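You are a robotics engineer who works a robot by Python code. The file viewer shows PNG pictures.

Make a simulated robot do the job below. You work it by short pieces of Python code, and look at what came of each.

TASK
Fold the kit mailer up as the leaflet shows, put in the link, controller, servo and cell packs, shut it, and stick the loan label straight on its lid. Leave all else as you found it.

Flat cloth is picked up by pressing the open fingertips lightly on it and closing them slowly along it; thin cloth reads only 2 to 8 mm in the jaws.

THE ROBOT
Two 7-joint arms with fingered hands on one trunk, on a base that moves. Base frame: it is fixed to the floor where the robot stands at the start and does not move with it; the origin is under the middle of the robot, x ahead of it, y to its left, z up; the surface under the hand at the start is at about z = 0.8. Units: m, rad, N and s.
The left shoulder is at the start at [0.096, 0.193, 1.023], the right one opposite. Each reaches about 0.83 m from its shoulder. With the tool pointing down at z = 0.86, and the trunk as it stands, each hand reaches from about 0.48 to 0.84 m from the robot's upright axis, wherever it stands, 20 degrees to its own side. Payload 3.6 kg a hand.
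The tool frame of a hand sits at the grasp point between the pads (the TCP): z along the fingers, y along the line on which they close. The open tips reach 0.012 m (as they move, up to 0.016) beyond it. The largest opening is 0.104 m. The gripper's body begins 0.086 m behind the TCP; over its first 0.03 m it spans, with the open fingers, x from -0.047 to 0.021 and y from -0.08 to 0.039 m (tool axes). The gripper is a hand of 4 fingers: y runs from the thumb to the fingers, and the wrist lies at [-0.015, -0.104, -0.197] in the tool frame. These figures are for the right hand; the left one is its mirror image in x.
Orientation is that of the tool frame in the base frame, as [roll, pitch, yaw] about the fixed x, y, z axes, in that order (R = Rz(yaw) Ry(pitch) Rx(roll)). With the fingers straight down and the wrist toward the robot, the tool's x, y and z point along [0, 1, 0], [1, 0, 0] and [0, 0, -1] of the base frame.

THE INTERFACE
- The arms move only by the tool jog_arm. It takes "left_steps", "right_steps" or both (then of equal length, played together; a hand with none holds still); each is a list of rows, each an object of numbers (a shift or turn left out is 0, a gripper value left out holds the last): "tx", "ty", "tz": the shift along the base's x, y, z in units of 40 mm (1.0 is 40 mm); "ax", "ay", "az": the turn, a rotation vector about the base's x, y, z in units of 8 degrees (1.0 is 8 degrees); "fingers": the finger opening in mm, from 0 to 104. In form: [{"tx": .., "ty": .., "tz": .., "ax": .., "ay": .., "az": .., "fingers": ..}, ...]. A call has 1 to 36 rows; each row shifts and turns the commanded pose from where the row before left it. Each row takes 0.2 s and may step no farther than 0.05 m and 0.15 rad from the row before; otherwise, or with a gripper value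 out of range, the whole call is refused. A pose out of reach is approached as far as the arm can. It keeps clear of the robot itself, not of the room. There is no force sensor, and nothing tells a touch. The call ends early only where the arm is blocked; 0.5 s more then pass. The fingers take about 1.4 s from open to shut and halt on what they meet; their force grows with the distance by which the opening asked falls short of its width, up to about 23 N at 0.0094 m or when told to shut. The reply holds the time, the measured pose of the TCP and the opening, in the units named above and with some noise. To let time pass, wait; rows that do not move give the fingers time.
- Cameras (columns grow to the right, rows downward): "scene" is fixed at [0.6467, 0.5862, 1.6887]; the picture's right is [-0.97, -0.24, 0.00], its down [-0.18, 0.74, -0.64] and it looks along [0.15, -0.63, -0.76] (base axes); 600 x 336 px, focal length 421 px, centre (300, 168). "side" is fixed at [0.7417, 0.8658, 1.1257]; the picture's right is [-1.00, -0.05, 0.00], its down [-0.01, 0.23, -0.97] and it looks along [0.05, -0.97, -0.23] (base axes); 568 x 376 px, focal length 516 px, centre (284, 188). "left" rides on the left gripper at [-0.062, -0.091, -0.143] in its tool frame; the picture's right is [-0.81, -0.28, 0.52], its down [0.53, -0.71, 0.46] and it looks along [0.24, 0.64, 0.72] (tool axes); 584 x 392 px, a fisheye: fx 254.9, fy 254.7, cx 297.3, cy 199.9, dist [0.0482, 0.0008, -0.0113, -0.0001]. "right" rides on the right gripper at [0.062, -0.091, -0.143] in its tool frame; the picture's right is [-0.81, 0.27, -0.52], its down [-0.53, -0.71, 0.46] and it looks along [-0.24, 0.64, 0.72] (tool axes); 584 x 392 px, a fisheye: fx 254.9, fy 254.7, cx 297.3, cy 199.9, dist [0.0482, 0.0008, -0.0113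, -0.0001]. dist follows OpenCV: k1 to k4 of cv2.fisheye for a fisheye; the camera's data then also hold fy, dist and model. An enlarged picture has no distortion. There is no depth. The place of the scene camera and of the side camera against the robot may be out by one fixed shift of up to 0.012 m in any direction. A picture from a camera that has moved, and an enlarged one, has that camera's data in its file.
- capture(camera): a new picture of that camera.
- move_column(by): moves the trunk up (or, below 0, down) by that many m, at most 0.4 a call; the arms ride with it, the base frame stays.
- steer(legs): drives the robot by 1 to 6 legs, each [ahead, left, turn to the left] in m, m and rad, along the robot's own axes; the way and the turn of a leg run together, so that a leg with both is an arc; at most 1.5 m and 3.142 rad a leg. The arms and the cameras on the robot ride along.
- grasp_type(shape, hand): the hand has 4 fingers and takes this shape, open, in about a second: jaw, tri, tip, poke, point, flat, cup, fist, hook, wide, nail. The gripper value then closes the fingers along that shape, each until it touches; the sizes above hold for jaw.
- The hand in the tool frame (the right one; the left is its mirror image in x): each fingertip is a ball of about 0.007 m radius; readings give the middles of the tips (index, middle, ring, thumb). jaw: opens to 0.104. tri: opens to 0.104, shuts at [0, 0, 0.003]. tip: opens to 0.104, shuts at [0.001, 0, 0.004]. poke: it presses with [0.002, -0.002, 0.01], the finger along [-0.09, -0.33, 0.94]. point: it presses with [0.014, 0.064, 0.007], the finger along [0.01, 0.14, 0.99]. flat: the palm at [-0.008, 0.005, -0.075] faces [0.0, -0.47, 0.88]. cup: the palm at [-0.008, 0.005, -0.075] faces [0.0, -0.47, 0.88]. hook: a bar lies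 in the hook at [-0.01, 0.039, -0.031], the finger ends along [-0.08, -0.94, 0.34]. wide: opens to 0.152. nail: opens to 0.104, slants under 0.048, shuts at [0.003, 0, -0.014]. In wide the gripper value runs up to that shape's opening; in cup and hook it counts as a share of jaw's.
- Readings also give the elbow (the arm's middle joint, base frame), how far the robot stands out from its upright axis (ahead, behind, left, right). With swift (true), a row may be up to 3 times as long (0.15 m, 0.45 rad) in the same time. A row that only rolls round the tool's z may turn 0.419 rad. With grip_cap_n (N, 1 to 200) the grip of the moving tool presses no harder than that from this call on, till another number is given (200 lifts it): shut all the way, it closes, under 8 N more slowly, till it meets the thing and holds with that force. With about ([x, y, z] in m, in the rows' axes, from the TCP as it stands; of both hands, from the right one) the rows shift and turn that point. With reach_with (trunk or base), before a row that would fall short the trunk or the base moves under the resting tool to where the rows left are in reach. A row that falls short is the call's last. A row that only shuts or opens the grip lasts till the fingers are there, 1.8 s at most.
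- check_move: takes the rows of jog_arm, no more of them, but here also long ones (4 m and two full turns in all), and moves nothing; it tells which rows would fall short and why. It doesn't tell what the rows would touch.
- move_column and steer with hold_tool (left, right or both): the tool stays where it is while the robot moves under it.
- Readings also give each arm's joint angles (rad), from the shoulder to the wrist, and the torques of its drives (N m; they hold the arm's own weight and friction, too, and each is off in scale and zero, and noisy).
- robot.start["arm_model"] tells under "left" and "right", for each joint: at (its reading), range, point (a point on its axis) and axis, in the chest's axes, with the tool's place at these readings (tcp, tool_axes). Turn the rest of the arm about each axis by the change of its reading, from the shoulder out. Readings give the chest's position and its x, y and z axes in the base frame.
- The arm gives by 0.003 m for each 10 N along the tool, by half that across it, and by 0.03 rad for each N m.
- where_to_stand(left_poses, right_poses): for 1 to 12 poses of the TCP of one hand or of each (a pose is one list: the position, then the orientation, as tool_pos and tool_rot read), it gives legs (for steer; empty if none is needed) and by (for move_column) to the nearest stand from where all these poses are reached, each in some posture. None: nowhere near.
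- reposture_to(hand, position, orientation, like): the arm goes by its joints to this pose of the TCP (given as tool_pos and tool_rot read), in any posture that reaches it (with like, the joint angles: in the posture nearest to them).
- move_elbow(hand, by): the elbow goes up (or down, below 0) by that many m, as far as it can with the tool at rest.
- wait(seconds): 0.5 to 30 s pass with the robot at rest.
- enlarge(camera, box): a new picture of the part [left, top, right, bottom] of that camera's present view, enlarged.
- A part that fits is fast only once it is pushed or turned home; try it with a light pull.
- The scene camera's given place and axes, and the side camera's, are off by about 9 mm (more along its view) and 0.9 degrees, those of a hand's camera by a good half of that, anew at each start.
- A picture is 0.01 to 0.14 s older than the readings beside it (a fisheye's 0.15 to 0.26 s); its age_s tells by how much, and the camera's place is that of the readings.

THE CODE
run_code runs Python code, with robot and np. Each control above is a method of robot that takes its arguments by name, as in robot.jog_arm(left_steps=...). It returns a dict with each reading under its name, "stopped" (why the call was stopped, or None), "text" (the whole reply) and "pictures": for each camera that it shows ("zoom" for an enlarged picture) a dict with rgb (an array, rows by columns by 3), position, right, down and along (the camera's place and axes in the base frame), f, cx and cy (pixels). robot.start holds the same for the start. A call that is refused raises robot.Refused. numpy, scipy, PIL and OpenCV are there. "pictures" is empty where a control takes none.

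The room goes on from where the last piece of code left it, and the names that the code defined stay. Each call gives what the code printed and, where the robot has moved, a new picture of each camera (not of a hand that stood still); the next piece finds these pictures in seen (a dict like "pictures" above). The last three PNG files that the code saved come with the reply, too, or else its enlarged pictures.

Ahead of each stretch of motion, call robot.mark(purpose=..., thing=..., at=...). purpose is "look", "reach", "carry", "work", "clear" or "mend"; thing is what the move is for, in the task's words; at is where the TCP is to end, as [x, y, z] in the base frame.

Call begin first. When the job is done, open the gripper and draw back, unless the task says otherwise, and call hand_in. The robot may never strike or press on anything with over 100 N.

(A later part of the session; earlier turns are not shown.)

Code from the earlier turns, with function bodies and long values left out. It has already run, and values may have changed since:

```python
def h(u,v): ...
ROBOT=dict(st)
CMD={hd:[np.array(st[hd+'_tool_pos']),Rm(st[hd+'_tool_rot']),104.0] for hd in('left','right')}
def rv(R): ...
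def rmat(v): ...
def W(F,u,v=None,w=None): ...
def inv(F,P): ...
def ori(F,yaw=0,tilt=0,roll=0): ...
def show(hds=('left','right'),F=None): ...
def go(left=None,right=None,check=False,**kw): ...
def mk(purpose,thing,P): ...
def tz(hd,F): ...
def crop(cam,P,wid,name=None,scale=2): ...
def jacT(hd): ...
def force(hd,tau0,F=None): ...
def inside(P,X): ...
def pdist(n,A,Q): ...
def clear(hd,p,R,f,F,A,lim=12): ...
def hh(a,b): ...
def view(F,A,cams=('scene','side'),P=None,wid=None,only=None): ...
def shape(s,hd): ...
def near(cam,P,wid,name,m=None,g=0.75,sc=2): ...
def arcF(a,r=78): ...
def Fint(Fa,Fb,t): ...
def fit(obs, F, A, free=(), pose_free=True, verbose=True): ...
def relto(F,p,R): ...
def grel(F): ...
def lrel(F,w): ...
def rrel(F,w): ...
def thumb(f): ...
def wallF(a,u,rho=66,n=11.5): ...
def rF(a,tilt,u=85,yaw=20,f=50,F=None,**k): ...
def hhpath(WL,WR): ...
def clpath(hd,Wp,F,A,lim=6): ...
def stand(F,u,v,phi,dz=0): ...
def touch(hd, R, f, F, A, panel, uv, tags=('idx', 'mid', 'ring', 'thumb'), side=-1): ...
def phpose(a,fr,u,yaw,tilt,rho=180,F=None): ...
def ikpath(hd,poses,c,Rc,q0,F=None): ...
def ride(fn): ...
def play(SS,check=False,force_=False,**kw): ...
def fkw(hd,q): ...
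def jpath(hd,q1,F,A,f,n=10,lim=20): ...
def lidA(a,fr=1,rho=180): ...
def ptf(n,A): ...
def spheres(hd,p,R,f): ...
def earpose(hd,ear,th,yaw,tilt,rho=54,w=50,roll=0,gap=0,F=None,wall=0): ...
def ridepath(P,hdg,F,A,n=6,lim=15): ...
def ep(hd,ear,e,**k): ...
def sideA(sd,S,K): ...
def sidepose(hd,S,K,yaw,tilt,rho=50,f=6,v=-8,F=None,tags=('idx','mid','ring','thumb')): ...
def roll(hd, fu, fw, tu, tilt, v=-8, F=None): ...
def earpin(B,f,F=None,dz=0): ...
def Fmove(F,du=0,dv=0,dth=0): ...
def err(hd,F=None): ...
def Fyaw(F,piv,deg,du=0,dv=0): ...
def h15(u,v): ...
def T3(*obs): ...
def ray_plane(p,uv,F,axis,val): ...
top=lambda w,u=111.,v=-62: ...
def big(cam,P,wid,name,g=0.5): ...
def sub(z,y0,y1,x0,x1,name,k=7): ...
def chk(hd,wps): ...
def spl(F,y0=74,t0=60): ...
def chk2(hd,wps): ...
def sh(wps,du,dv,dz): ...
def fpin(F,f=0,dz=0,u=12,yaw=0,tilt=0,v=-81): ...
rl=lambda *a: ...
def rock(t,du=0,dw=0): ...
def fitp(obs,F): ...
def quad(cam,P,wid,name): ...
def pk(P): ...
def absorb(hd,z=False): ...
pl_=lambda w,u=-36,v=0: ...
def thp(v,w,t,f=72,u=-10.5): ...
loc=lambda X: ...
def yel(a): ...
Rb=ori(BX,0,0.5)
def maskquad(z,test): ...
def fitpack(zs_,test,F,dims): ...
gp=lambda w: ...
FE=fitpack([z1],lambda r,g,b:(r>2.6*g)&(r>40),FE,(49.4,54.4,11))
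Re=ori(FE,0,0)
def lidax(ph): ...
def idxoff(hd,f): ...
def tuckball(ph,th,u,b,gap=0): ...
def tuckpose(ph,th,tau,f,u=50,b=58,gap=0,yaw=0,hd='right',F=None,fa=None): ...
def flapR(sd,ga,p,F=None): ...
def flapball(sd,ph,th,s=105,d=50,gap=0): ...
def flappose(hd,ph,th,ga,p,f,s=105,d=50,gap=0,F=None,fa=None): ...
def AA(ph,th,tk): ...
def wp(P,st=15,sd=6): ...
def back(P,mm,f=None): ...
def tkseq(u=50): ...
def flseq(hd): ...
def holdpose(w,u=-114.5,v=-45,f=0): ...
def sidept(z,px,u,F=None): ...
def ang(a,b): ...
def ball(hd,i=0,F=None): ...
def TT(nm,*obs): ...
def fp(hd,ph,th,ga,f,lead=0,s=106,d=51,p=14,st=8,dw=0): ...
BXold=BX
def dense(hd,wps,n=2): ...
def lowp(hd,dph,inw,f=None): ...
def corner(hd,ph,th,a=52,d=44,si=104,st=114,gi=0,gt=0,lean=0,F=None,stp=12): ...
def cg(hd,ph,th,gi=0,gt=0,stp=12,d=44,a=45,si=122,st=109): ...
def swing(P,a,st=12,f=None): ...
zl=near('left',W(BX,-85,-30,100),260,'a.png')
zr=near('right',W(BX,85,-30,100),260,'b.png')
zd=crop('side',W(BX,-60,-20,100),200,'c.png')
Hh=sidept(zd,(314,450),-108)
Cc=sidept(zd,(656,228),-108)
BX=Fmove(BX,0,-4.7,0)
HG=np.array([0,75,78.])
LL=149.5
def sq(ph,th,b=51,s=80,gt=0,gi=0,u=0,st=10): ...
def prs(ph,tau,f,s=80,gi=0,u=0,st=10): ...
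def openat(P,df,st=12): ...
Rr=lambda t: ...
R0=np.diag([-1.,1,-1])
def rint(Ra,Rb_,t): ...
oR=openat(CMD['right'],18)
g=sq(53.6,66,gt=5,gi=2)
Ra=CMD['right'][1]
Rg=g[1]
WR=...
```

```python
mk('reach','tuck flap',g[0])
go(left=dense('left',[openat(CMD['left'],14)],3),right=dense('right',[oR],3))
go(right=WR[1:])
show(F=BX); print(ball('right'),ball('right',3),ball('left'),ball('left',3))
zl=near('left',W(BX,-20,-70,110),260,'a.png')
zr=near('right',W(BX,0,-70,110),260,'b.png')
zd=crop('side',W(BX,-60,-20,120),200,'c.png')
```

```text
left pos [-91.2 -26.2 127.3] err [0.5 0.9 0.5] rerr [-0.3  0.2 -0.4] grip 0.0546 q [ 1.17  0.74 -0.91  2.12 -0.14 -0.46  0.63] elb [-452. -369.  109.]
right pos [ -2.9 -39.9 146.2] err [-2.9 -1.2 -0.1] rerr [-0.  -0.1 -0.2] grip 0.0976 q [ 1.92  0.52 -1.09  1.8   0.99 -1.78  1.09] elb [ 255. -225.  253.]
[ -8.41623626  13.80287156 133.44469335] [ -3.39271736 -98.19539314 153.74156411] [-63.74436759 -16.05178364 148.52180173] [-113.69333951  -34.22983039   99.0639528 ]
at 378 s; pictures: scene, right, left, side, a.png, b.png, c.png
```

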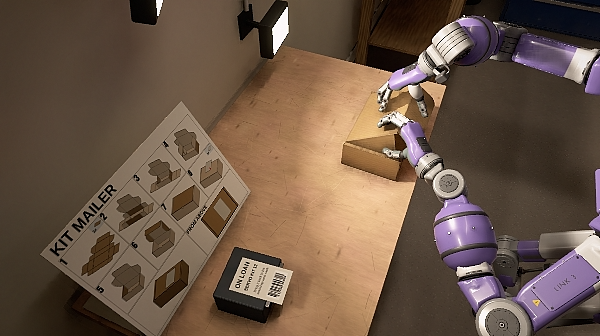

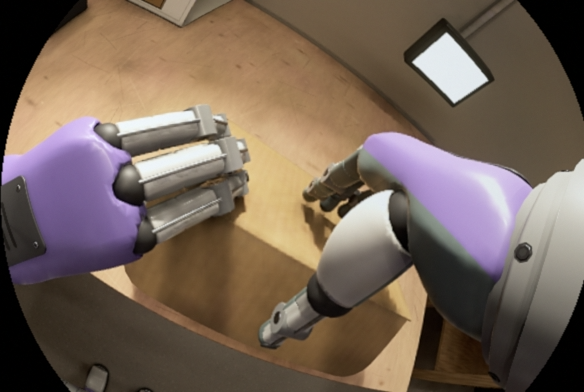

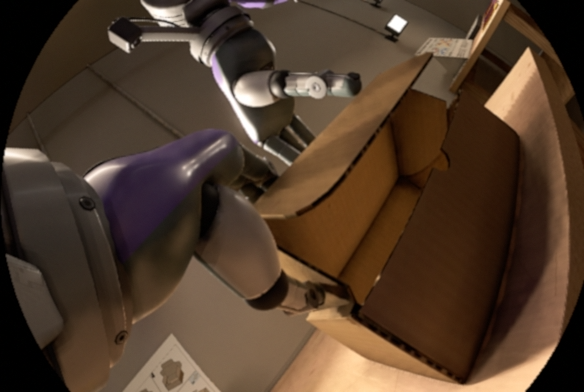

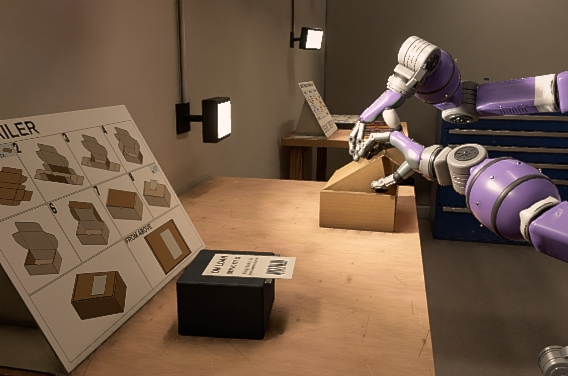

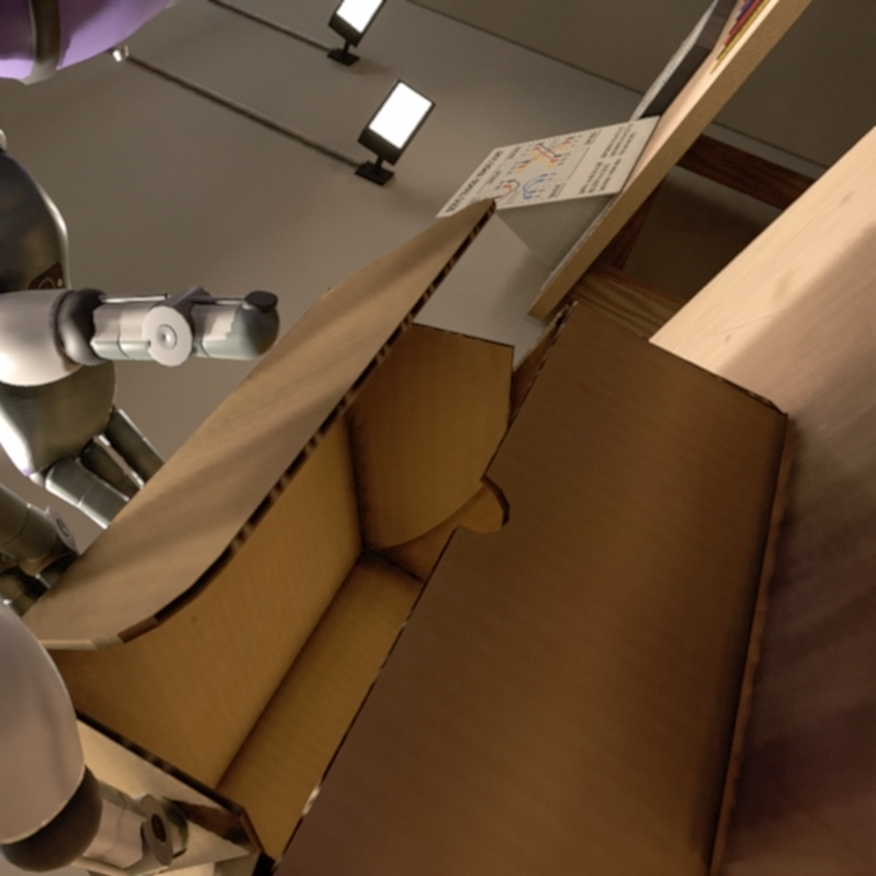

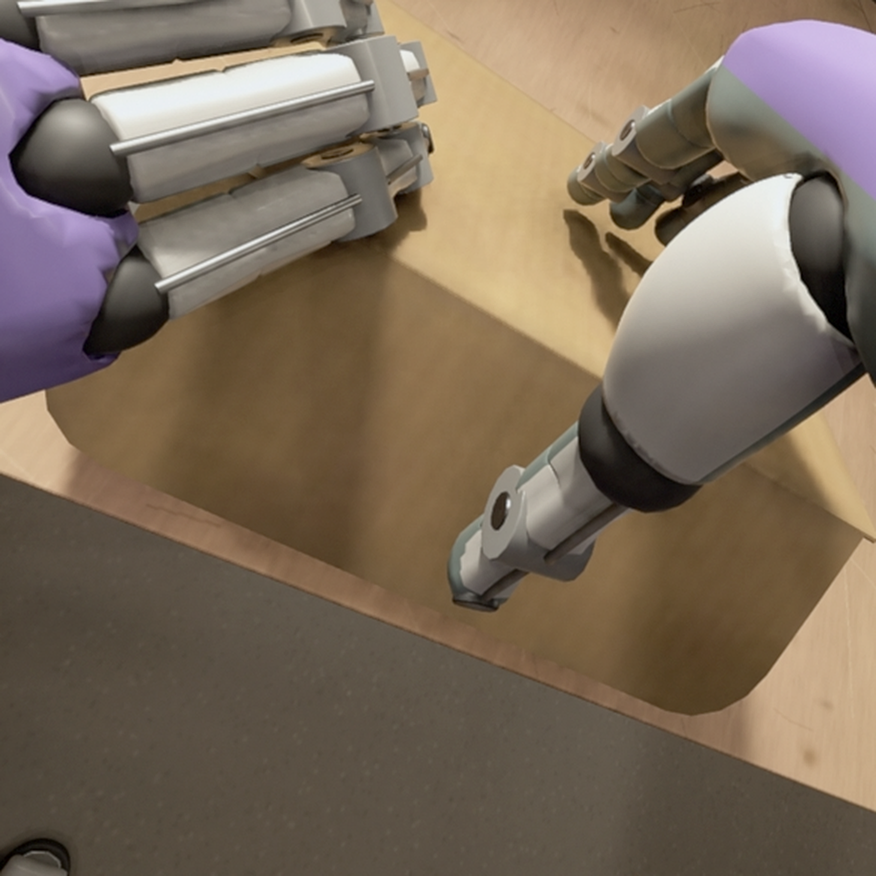

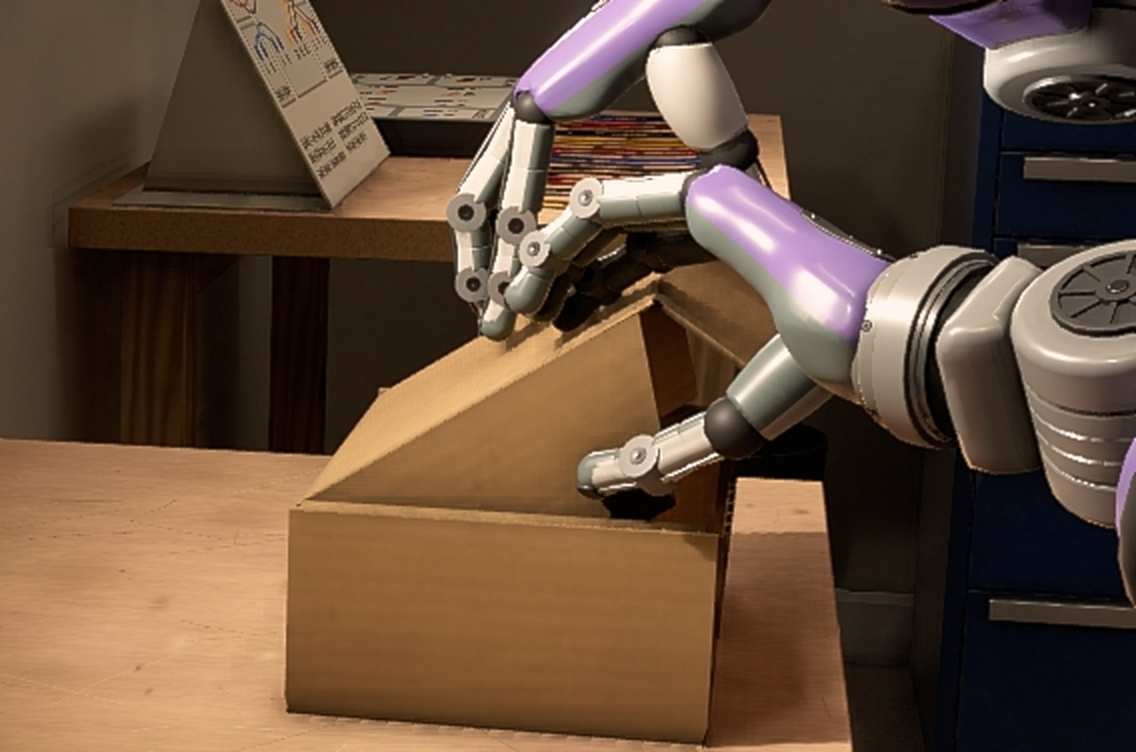

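```python
print(CMD['left'][2],ROBOT['left_grip_width'],ROBOT['left_fingertips'],CMD['right'][2],ROBOT['right_fingertips'])
Hh=sidept(zd,(304,501),-108); Cc=sidept(zd,(656,298),-108); print(Hh,Cc,ang(Hh,Cc))
print(sidept(zd,(716,536),-121),sidept(zd,(286,710),-120))
Tt=TT('tuck tip R',(zl,h15(494,204)),(zr,h15(693,714)))
Cr=TT('crease R',(zl,h15(330,289)),(zr,h15(872,538))); print(ang(Cr,Tt))
```

```text
70.99837298780331 0.0546 [[-0.0063, 0.0353, 0.0046], [0.011, 0.0327, 0.0042], [0.0267, 0.0285, -0.0003], [0.001, -0.0369, 0.0023]] 99.55298051411617 [[0.0057, 0.0551, 0.0035], [-0.0114, 0.0566, 0.0035], [-0.0273, 0.0584, 0.0008], [0.0003, -0.0587, 0.0024]]
[-108.    73.9   78. ] [-108.   -51.6  160.9] 56.55293358548186
[-121.   -77.8   77.9] [-120.    76.7   -0.4]
tuck tip R [  85.9 -108.5  119.3] [0.2 0.2]
crease R [102.7 -52.2 158.1] [1. 1.]
124.54745972858541
at 378 s; pictures: none, as the robot has not moved
```

```python
Rp=ori(BX,-80,14)
def lp(ph,gap=0,s=112,u=-66,st=10,f=8):
    sv,n=lidax(ph); P=W(BX,*(HG+s*sv+[u,0,0]))
    # lower the hand until its lowest part touches the lid's outer face
    S=spheres('left',np.zeros(3),Rp,f); k=np.isin(S[2],['idx','mid','ring','thumb'])
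    no=BX['M']@(-n); dep=np.min(S[0][k]@no-np.array(S[1])[k]/1000)
    return (P+no*(0.00125+0.0015-dep+gap/1000),Rp,f,st,6)
for ph in (56,67,90):
    Q=lp(ph); print(ph,inv(BX,Q[0]).round(0),clear('left',*Q[:3],BX,AA(ph,90,100),8),hh(Q[:3],(sq(ph,108) if ph<70 else back(sq(67,108),40,104))[:3]))
La=CMD['left'][1]; p0=CMD['left'][0]; Q=lp(56,14)
WL=[(None,None,92),(p0+BX['M']@np.array([-14,-4,28])/1000,rint(La,Rp,0.1),92,15,6),(W(BX,-108,-32,200),rint(La,Rp,0.6),50,22,8),(W(BX,-84,-18,198),Rp,16,20,8),Q]
clpath('left',WL[1:],BX,AA(56,90,67),6); print(chk2('left',WL+[lp(67),lp(90)])); print([hh(w_[:3],CMD['right']) for w_ in WL[1:]])
```

```text
56 [-66.  -8. 155.] idx-lid:4 thumb-lid:1 mid/idx:14
67 [-66. -21. 138.] idx-lid:5 thumb-lid:1 idx/idx:15
90 [-66. -37.  95.] idx-lid:8 mid-lid:7 thumb-lid:2 ring/idx:25
  left 0 thumb-dL:6
25 every row is in reach
['idx/idx:47', 'idx/cam:35', 'mid/palm:25', 'mid/idx:11']
at 378 s; pictures: scene, side
```

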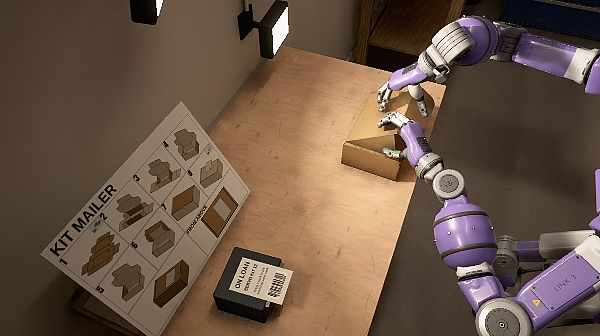

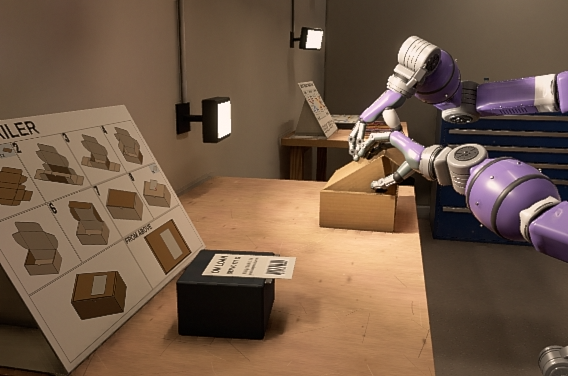

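```python
Q=lp(55,10,u=-76)
WL=[(None,None,92),(p0+BX['M']@np.array([-14,-4,28])/1000,rint(La,Rp,0.1),92,15,6),(W(BX,-114,-32,198),rint(La,Rp,0.6),50,22,8),(W(BX,-92,-16,192),Rp,16,20,8),Q]
mk('reach','lid',Q[0])
go(left=WL)
show(F=BX); print(ROBOT['left_fingertips'],ROBOT['right_fingertips']); print(ball('right'),ball('right',3),[ball('left',i).round(0) for i in range(4)])
zd=crop('side',W(BX,-60,-20,120),200,'c.png')
zl=near('left',W(BX,-20,-70,110),260,'a.png')
```

```text
left pos [-76.4   0.6 164.4] err [-0.4  1.9  0.1] rerr [ 0.  -0.1 -0.1] grip 0.0116 q [ 2.23  0.55 -1.62  1.33  2.28 -0.92 -0.86] elb [-402. -239.  323.]
right pos [ -2.9 -39.6 146.6] err [-2.9 -0.9  0.3] rerr [ 0.3 -0.1 -0.2] grip 0.0954 q [ 1.92  0.52 -1.09  1.8   0.99 -1.78  1.09] elb [ 254. -225.  250.]
[[-0.0062, 0.0102, 0.0025], [0.0107, 0.0127, 0.0041], [0.027, 0.0126, 0.0009], [-0.0015, -0.0073, 0.002]] [[0.006, 0.057, 0.0027], [-0.0114, 0.0566, 0.0035], [-0.0273, 0.0584, 0.0008], [0.0005, -0.0568, 0.0021]]
[ -8.59903834  16.19124416 134.58503533] [ -3.60647464 -95.99431093 153.83407524] [array([-65.,  -4., 164.]), array([-65.,  13., 164.]), array([-69.,  29., 167.]), array([-83.,  -2., 161.])]
at 383 s; pictures: scene, left, side, c.png, a.png
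```

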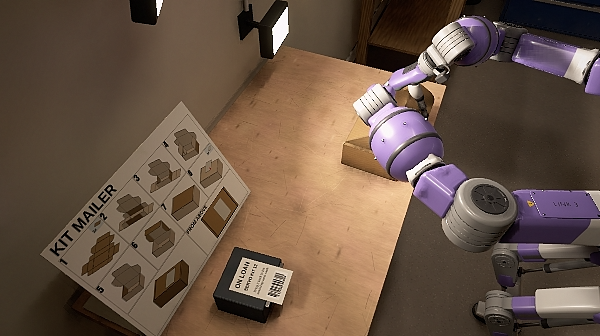

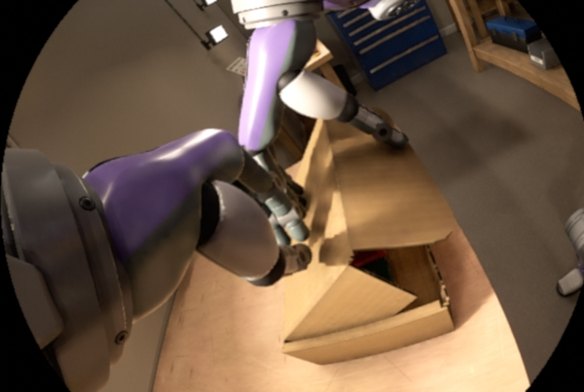

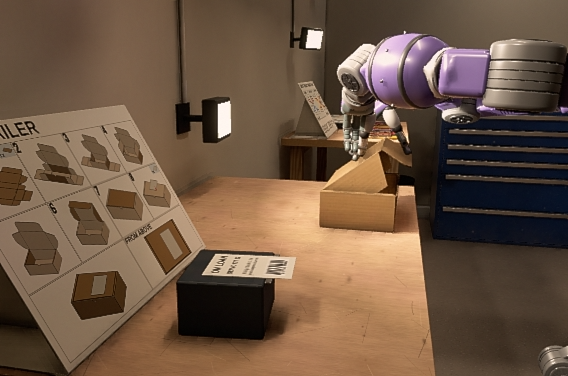

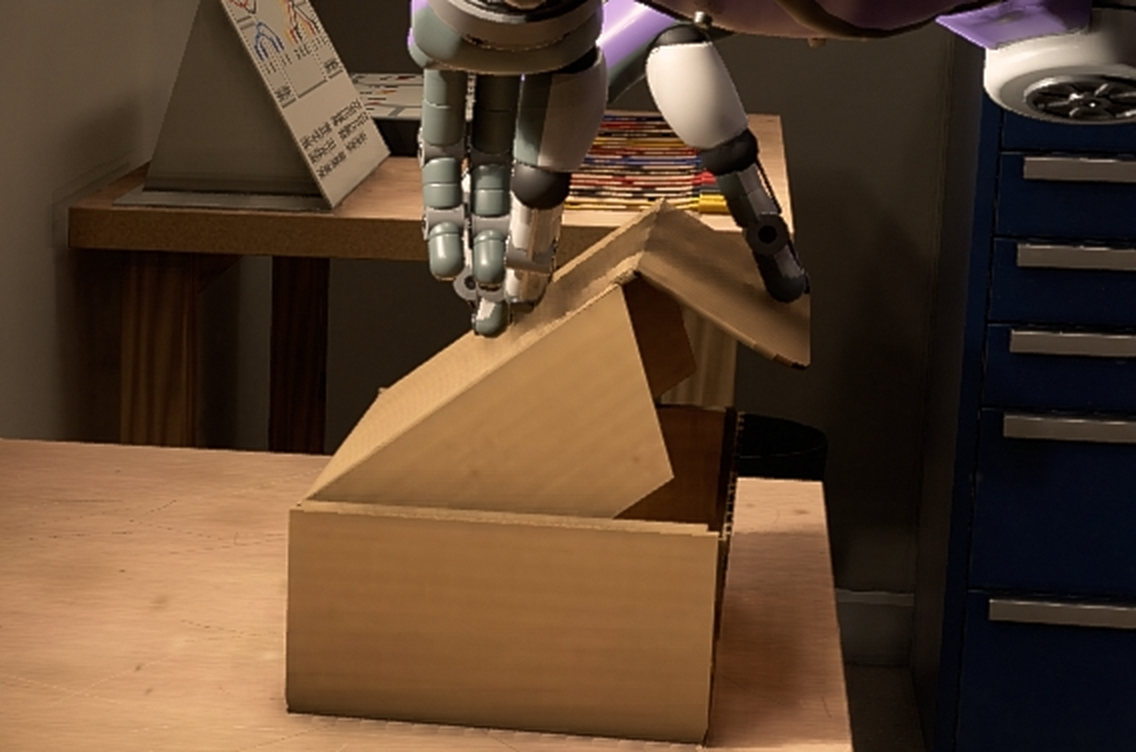

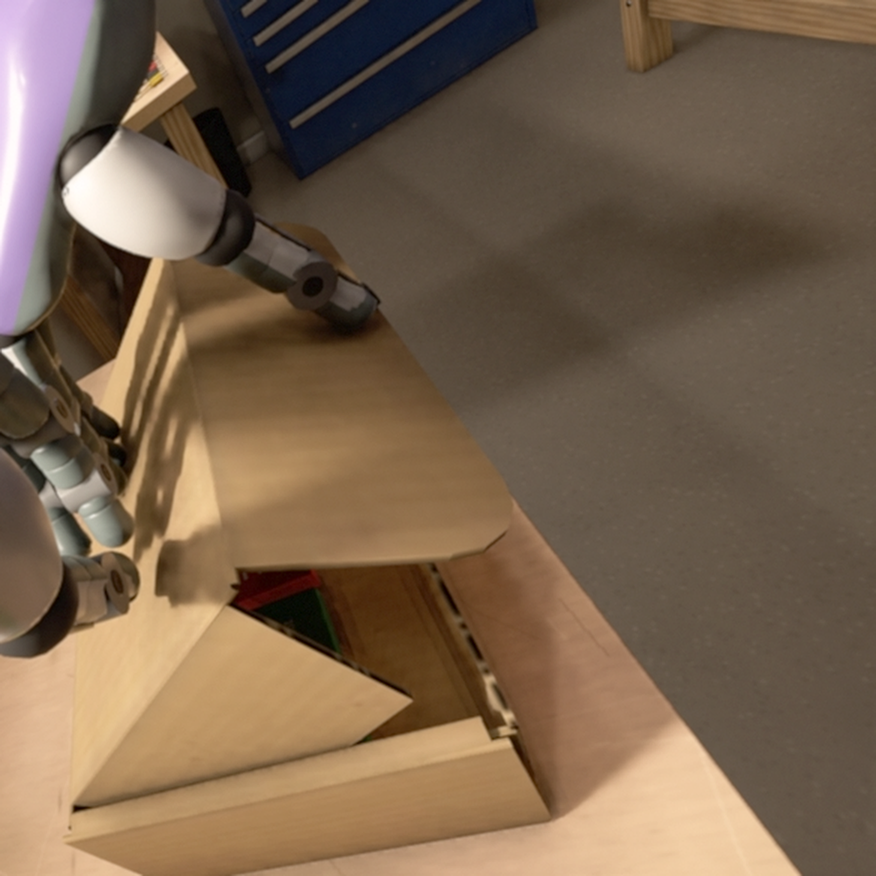

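```python
absorb('right',z=True)
mk('work','tuck flap',sq(67,108)[0])
go(right=dense('right',[sq(53.6,72,gi=0),sq(54,84,gi=-1),sq(54.5,96,gi=-1,gt=-1),sq(55,105,gi=-1,gt=-1.5)],2))
show(('right',),F=BX); print(CMD['right'][2],ROBOT['right_fingertips']); print([ball('right',i).round(0) for i in range(4)])
zd=crop('side',W(BX,-60,-30,120),170,'c.png')
zl=near('left',W(BX,-60,-60,100),200,'a.png')
```

```text
right pos [  0.  -28.7 128.1] err [0.  0.  1.1] rerr [-0.4 -0.   0. ] grip 0.077 q [ 1.82  0.61 -1.16  2.03  0.67 -1.66  1.21] elb [ 280. -242.  222.]
70.67683910114872 [[0.0055, 0.0462, 0.0046], [-0.0113, 0.0467, 0.0038], [-0.0275, 0.0431, 0.0006], [-0.0012, -0.0439, 0.0027]]
[array([ -6.,  18., 130.]), array([ 11.,  18., 130.]), array([ 27.,  14., 133.]), array([  1., -72., 120.])]
at 385 s; pictures: scene, right, left, side, c.png, a.png
```

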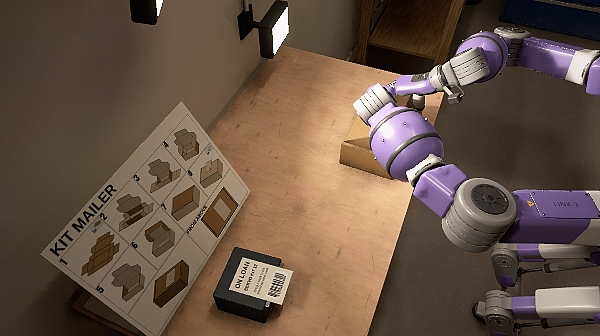

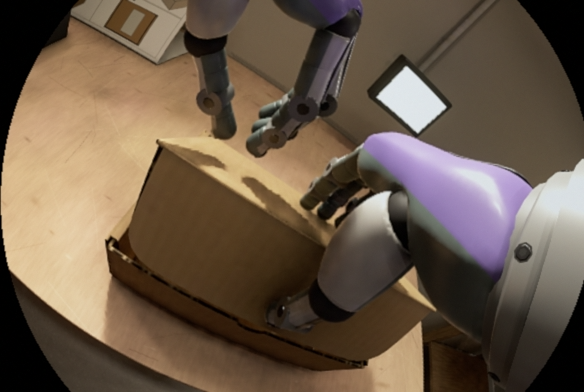

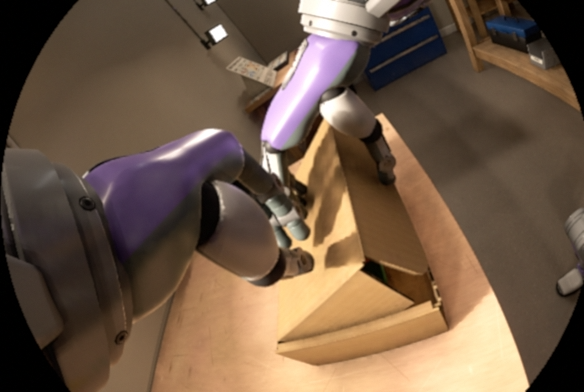

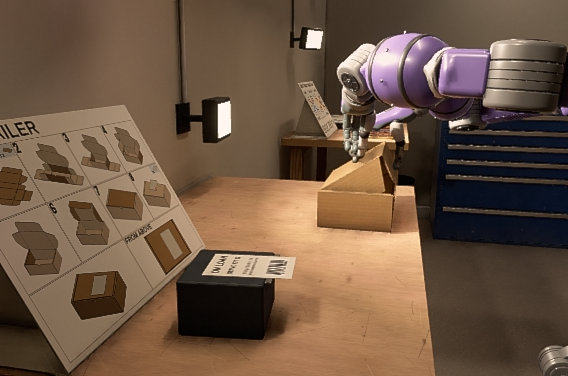

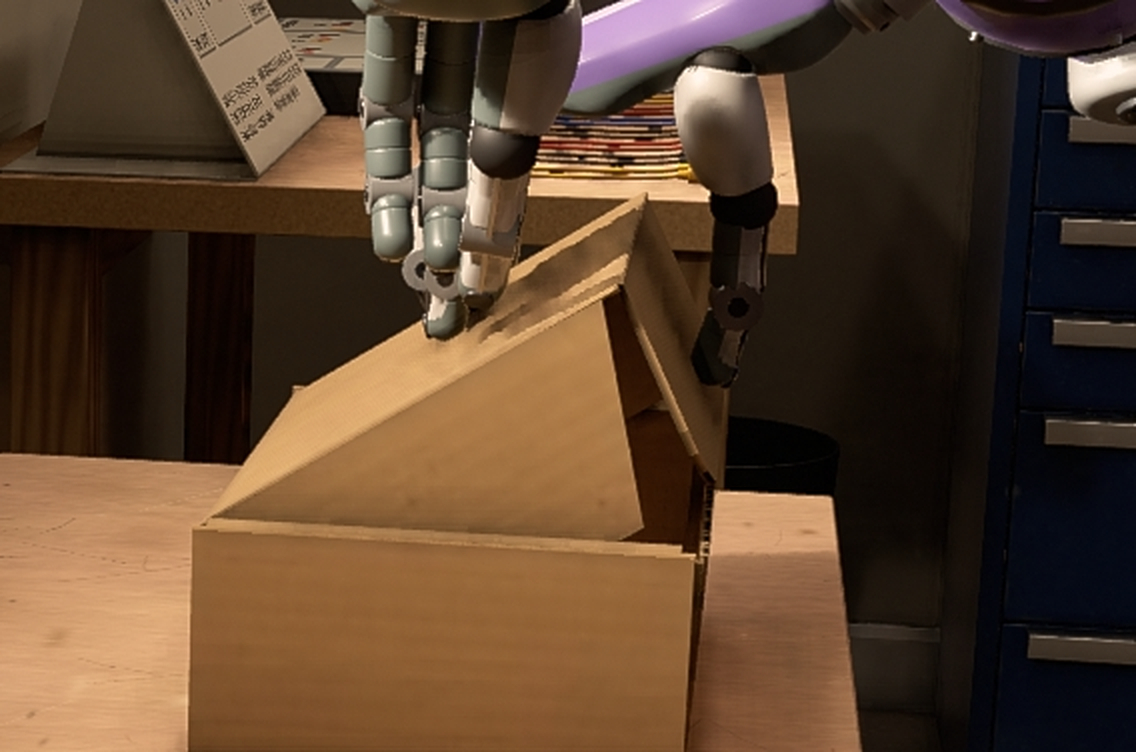

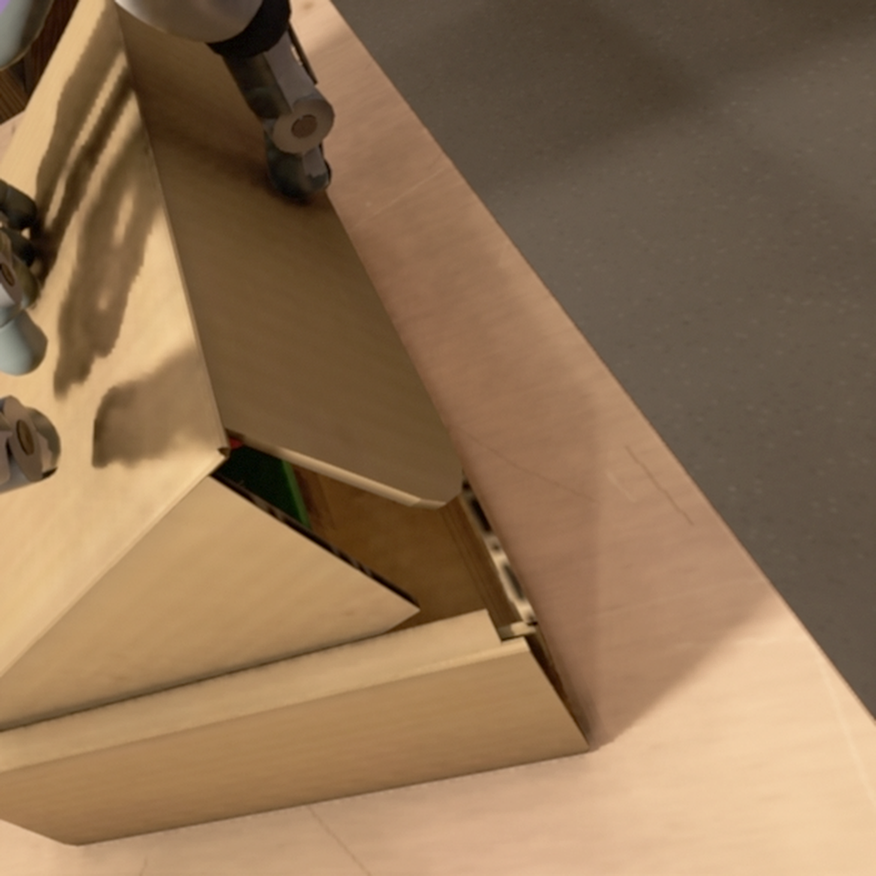

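```python
Hh=sidept(zd,(208,519),-108); Cc=sidept(zd,(621,285),-108); print(Hh,Cc,ang(Hh,Cc))
print(sidept(zd,(694,559),-121),sidept(zd,(192,530),-120))
Tt=TT('tuck TL',(zl,h15(463,490)),(zd,h(712,486))); print(ang(Cc,Tt),np.linalg.norm((Tt-Hh)[1:]))
Ft=TT('F top L',(zl,h15(533,630)),(zd,h(703,557))); print(np.linalg.norm((Ft-Hh)[1:]))
zr=near('right',W(BX,0,-70,90),230,'b.png')
zd2=crop('side',W(BX,-80,-70,95),60,'c.png')
```

```text
[-108.    79.4   77.7] [-108.   -46.7  159.5] 57.02886743025853
[-121.   -73.6   77.9] [-120.    82.5   76.6]
tuck TL [-92.9 -76.5  95. ] [0.6 0.6]
155.22061285708492 156.84210548689924
F top L [-116.3  -76.    77.6] [0.2 0.2]
155.36032128484237
at 385 s; pictures: b.png, c.png
```

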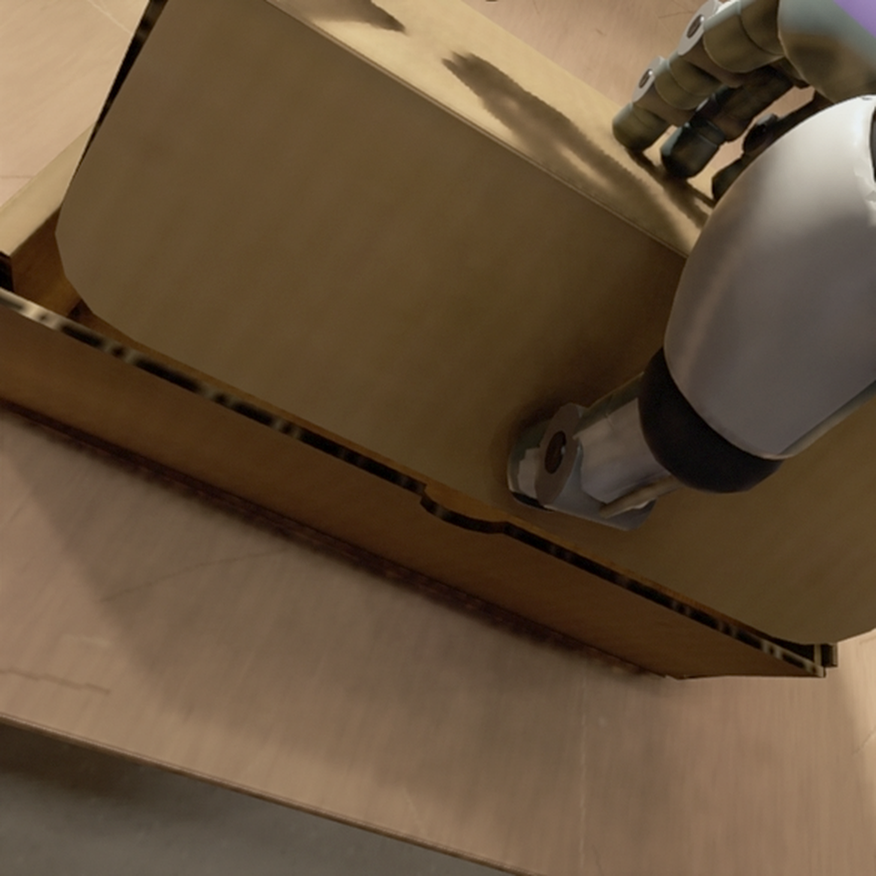

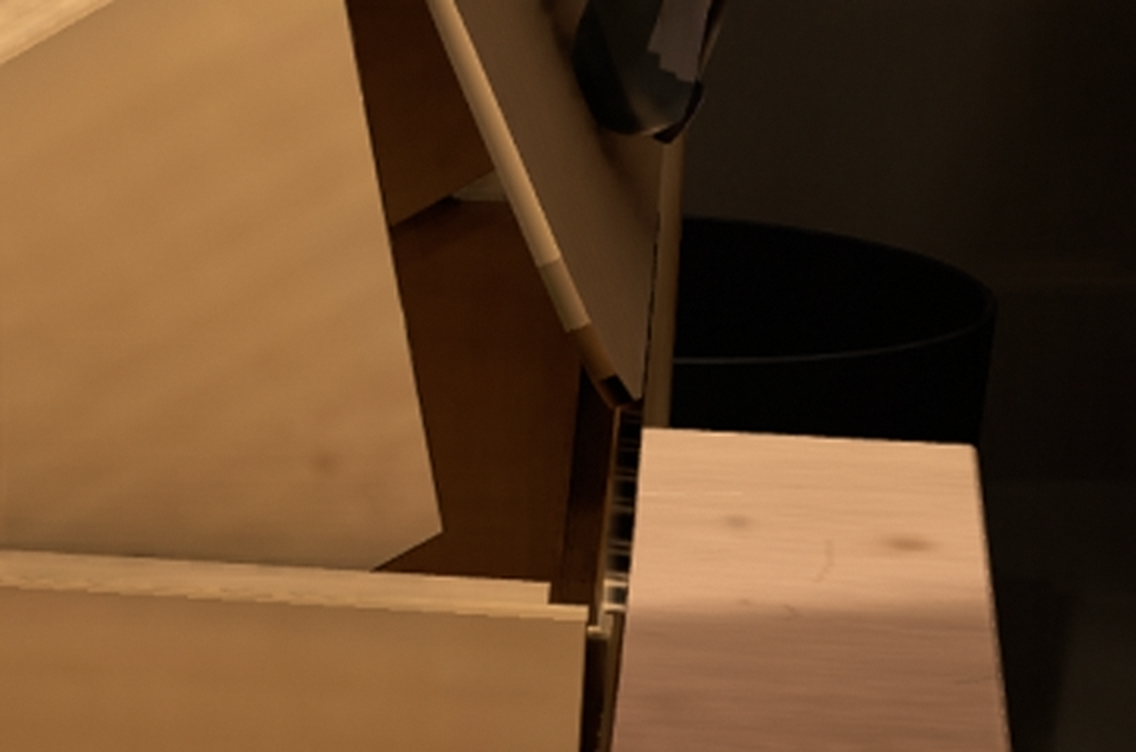

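```python
BX=Fmove(BX,0,5.3,0); HG=np.array([0,74.3,77.8])
A_=sq(57,98); B_=sq(57,106.5)
P=(CMD['right'][0]+B_[0]-A_[0],B_[1]@A_[1].T@CMD['right'][1],CMD['right'][2]+B_[2]-A_[2],10,6)
print(inv(BX,CMD['right'][0]),inv(BX,P[0]),P[2])
go(right=dense('right',[P],2)+[swing(P,2,10)],left=[lp(58,4,u=-76)])
show(F=BX); print(CMD['right'][2],ROBOT['right_fingertips']); print([ball('right',i).round(0) for i in range(4)])
zd=crop('side',W(BX,-60,-30,120),170,'a.png')
zd2=crop('side',W(BX,-80,-70,95),60,'c.png')
```

```text
[-6.08760971e-14 -3.40254986e+01  1.27019645e+02] [-1.03702901e-13 -3.08706205e+01  1.25110567e+02] 64.706897775558
left pos [-76.1  -7.9 155.7] err [-0.1  1.7  0.7] rerr [ 0.  -0.1  0.1] grip 0.0073 q [ 2.21  0.56 -1.62  1.35  2.26 -0.9  -0.86] elb [-405. -247.  319.]
right pos [  0.7 -31.7 122.8] err [0.7 0.8 1.4] rerr [-0.2  0.1  0. ] grip 0.0668 q [ 1.79  0.63 -1.18  2.08  0.55 -1.62  1.24] elb [ 283. -255.  218.]
64.706897775558 [[0.006, 0.0421, 0.0039], [-0.0103, 0.0429, 0.0042], [-0.0271, 0.0394, -0.0004], [0.0005, -0.04, 0.0029]]
[array([ -5.,  10., 128.]), array([ 11.,  11., 128.]), array([ 28.,   7., 132.]), array([  0., -70., 111.])]
at 387 s; pictures: scene, right, left, side, a.png, c.png
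```

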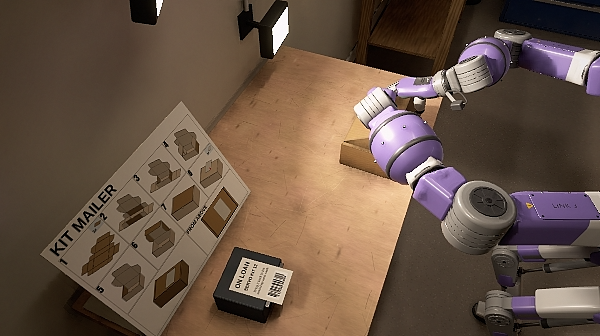

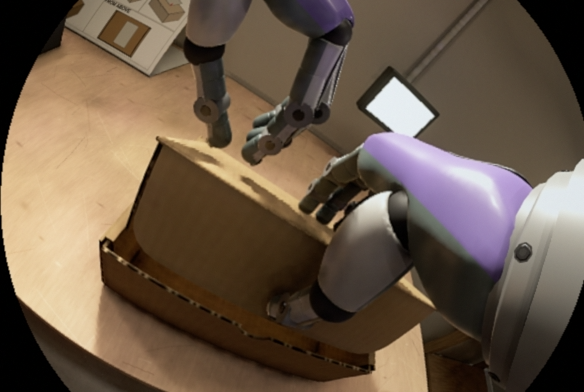

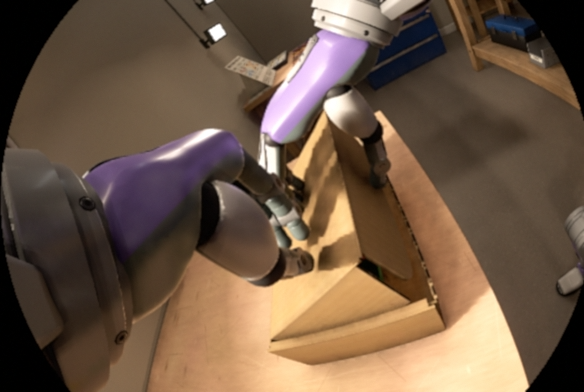

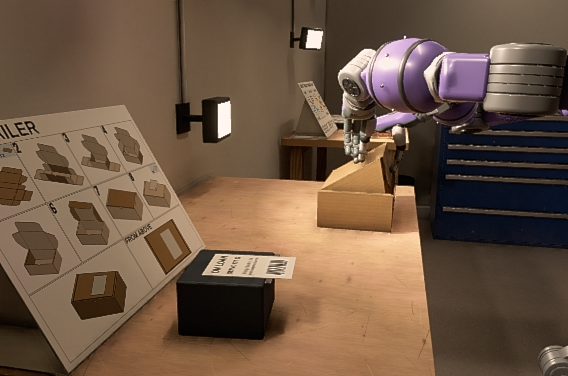

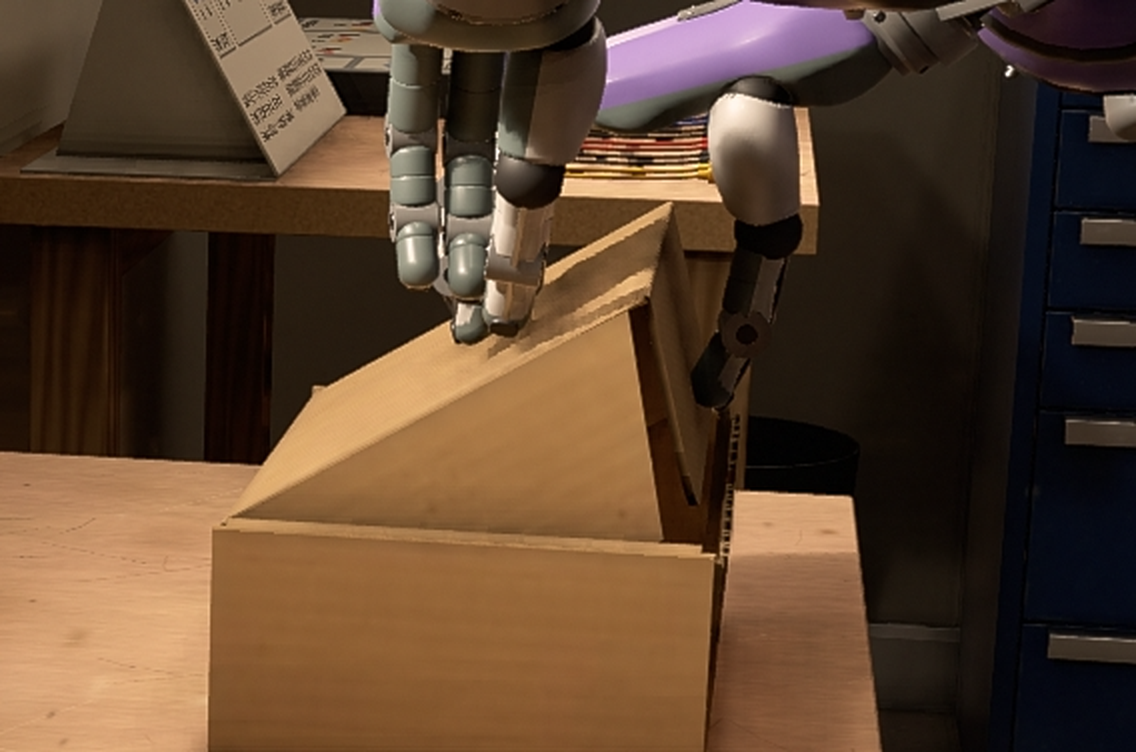

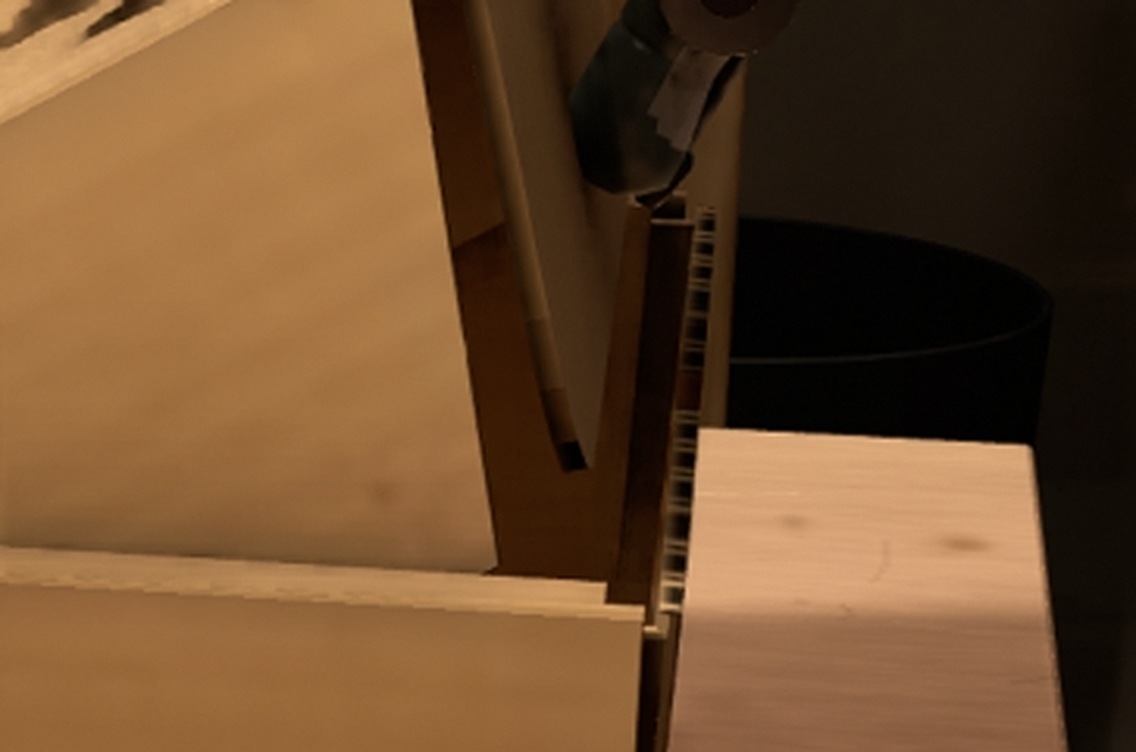

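```python
C1=[CMD['right'][0].copy(),CMD['right'][1].copy(),CMD['right'][2]]
mk('work','lid',swing(C1,11)[0])
go(right=[swing(C1,a,10) for a in (2.5,5,7.5,9.5,11)],left=[lp(59.3+a,g_,u=-76,st=12) for a,g_ in ((2.5,4),(5,3),(7.5,2),(9.5,1),(11,0))])
show(F=BX); print([ball('right',i).round(0) for i in range(4)],[ball('left',i).round(0) for i in range(4)])
zd=crop('side',W(BX,-60,-30,100),170,'a.png')
zr=near('right',W(BX,0,-70,80),260,'b.png')
zl=near('left',W(BX,-60,-60,85),220,'c.png')
```

```text
left pos [-77.7 -23.4 130.3] err [-1.7  1.9 -1.4] rerr [ 0.  -0.1  0.1] grip 0.0095 q [ 2.18  0.6  -1.63  1.44  2.22 -0.83 -0.84] elb [-422. -253.  310.]
right pos [  0.4 -38.3 101.1] err [0.4 0.5 0.9] rerr [-0.   0.1 -0.1] grip 0.0656 q [ 1.7   0.67 -1.3   2.2   0.23 -1.58  1.36] elb [ 296. -269.  195.]
[array([ -5.,   0., 113.]), array([ 12.,   2., 114.]), array([ 27.,  -3., 116.]), array([ -1., -72.,  83.])] [array([-65., -26., 129.]), array([-69., -10., 130.]), array([-70.,   5., 133.]), array([-88., -24., 125.])]
at 388 s; pictures: scene, right, left, side, a.png, b.png, c.png
```

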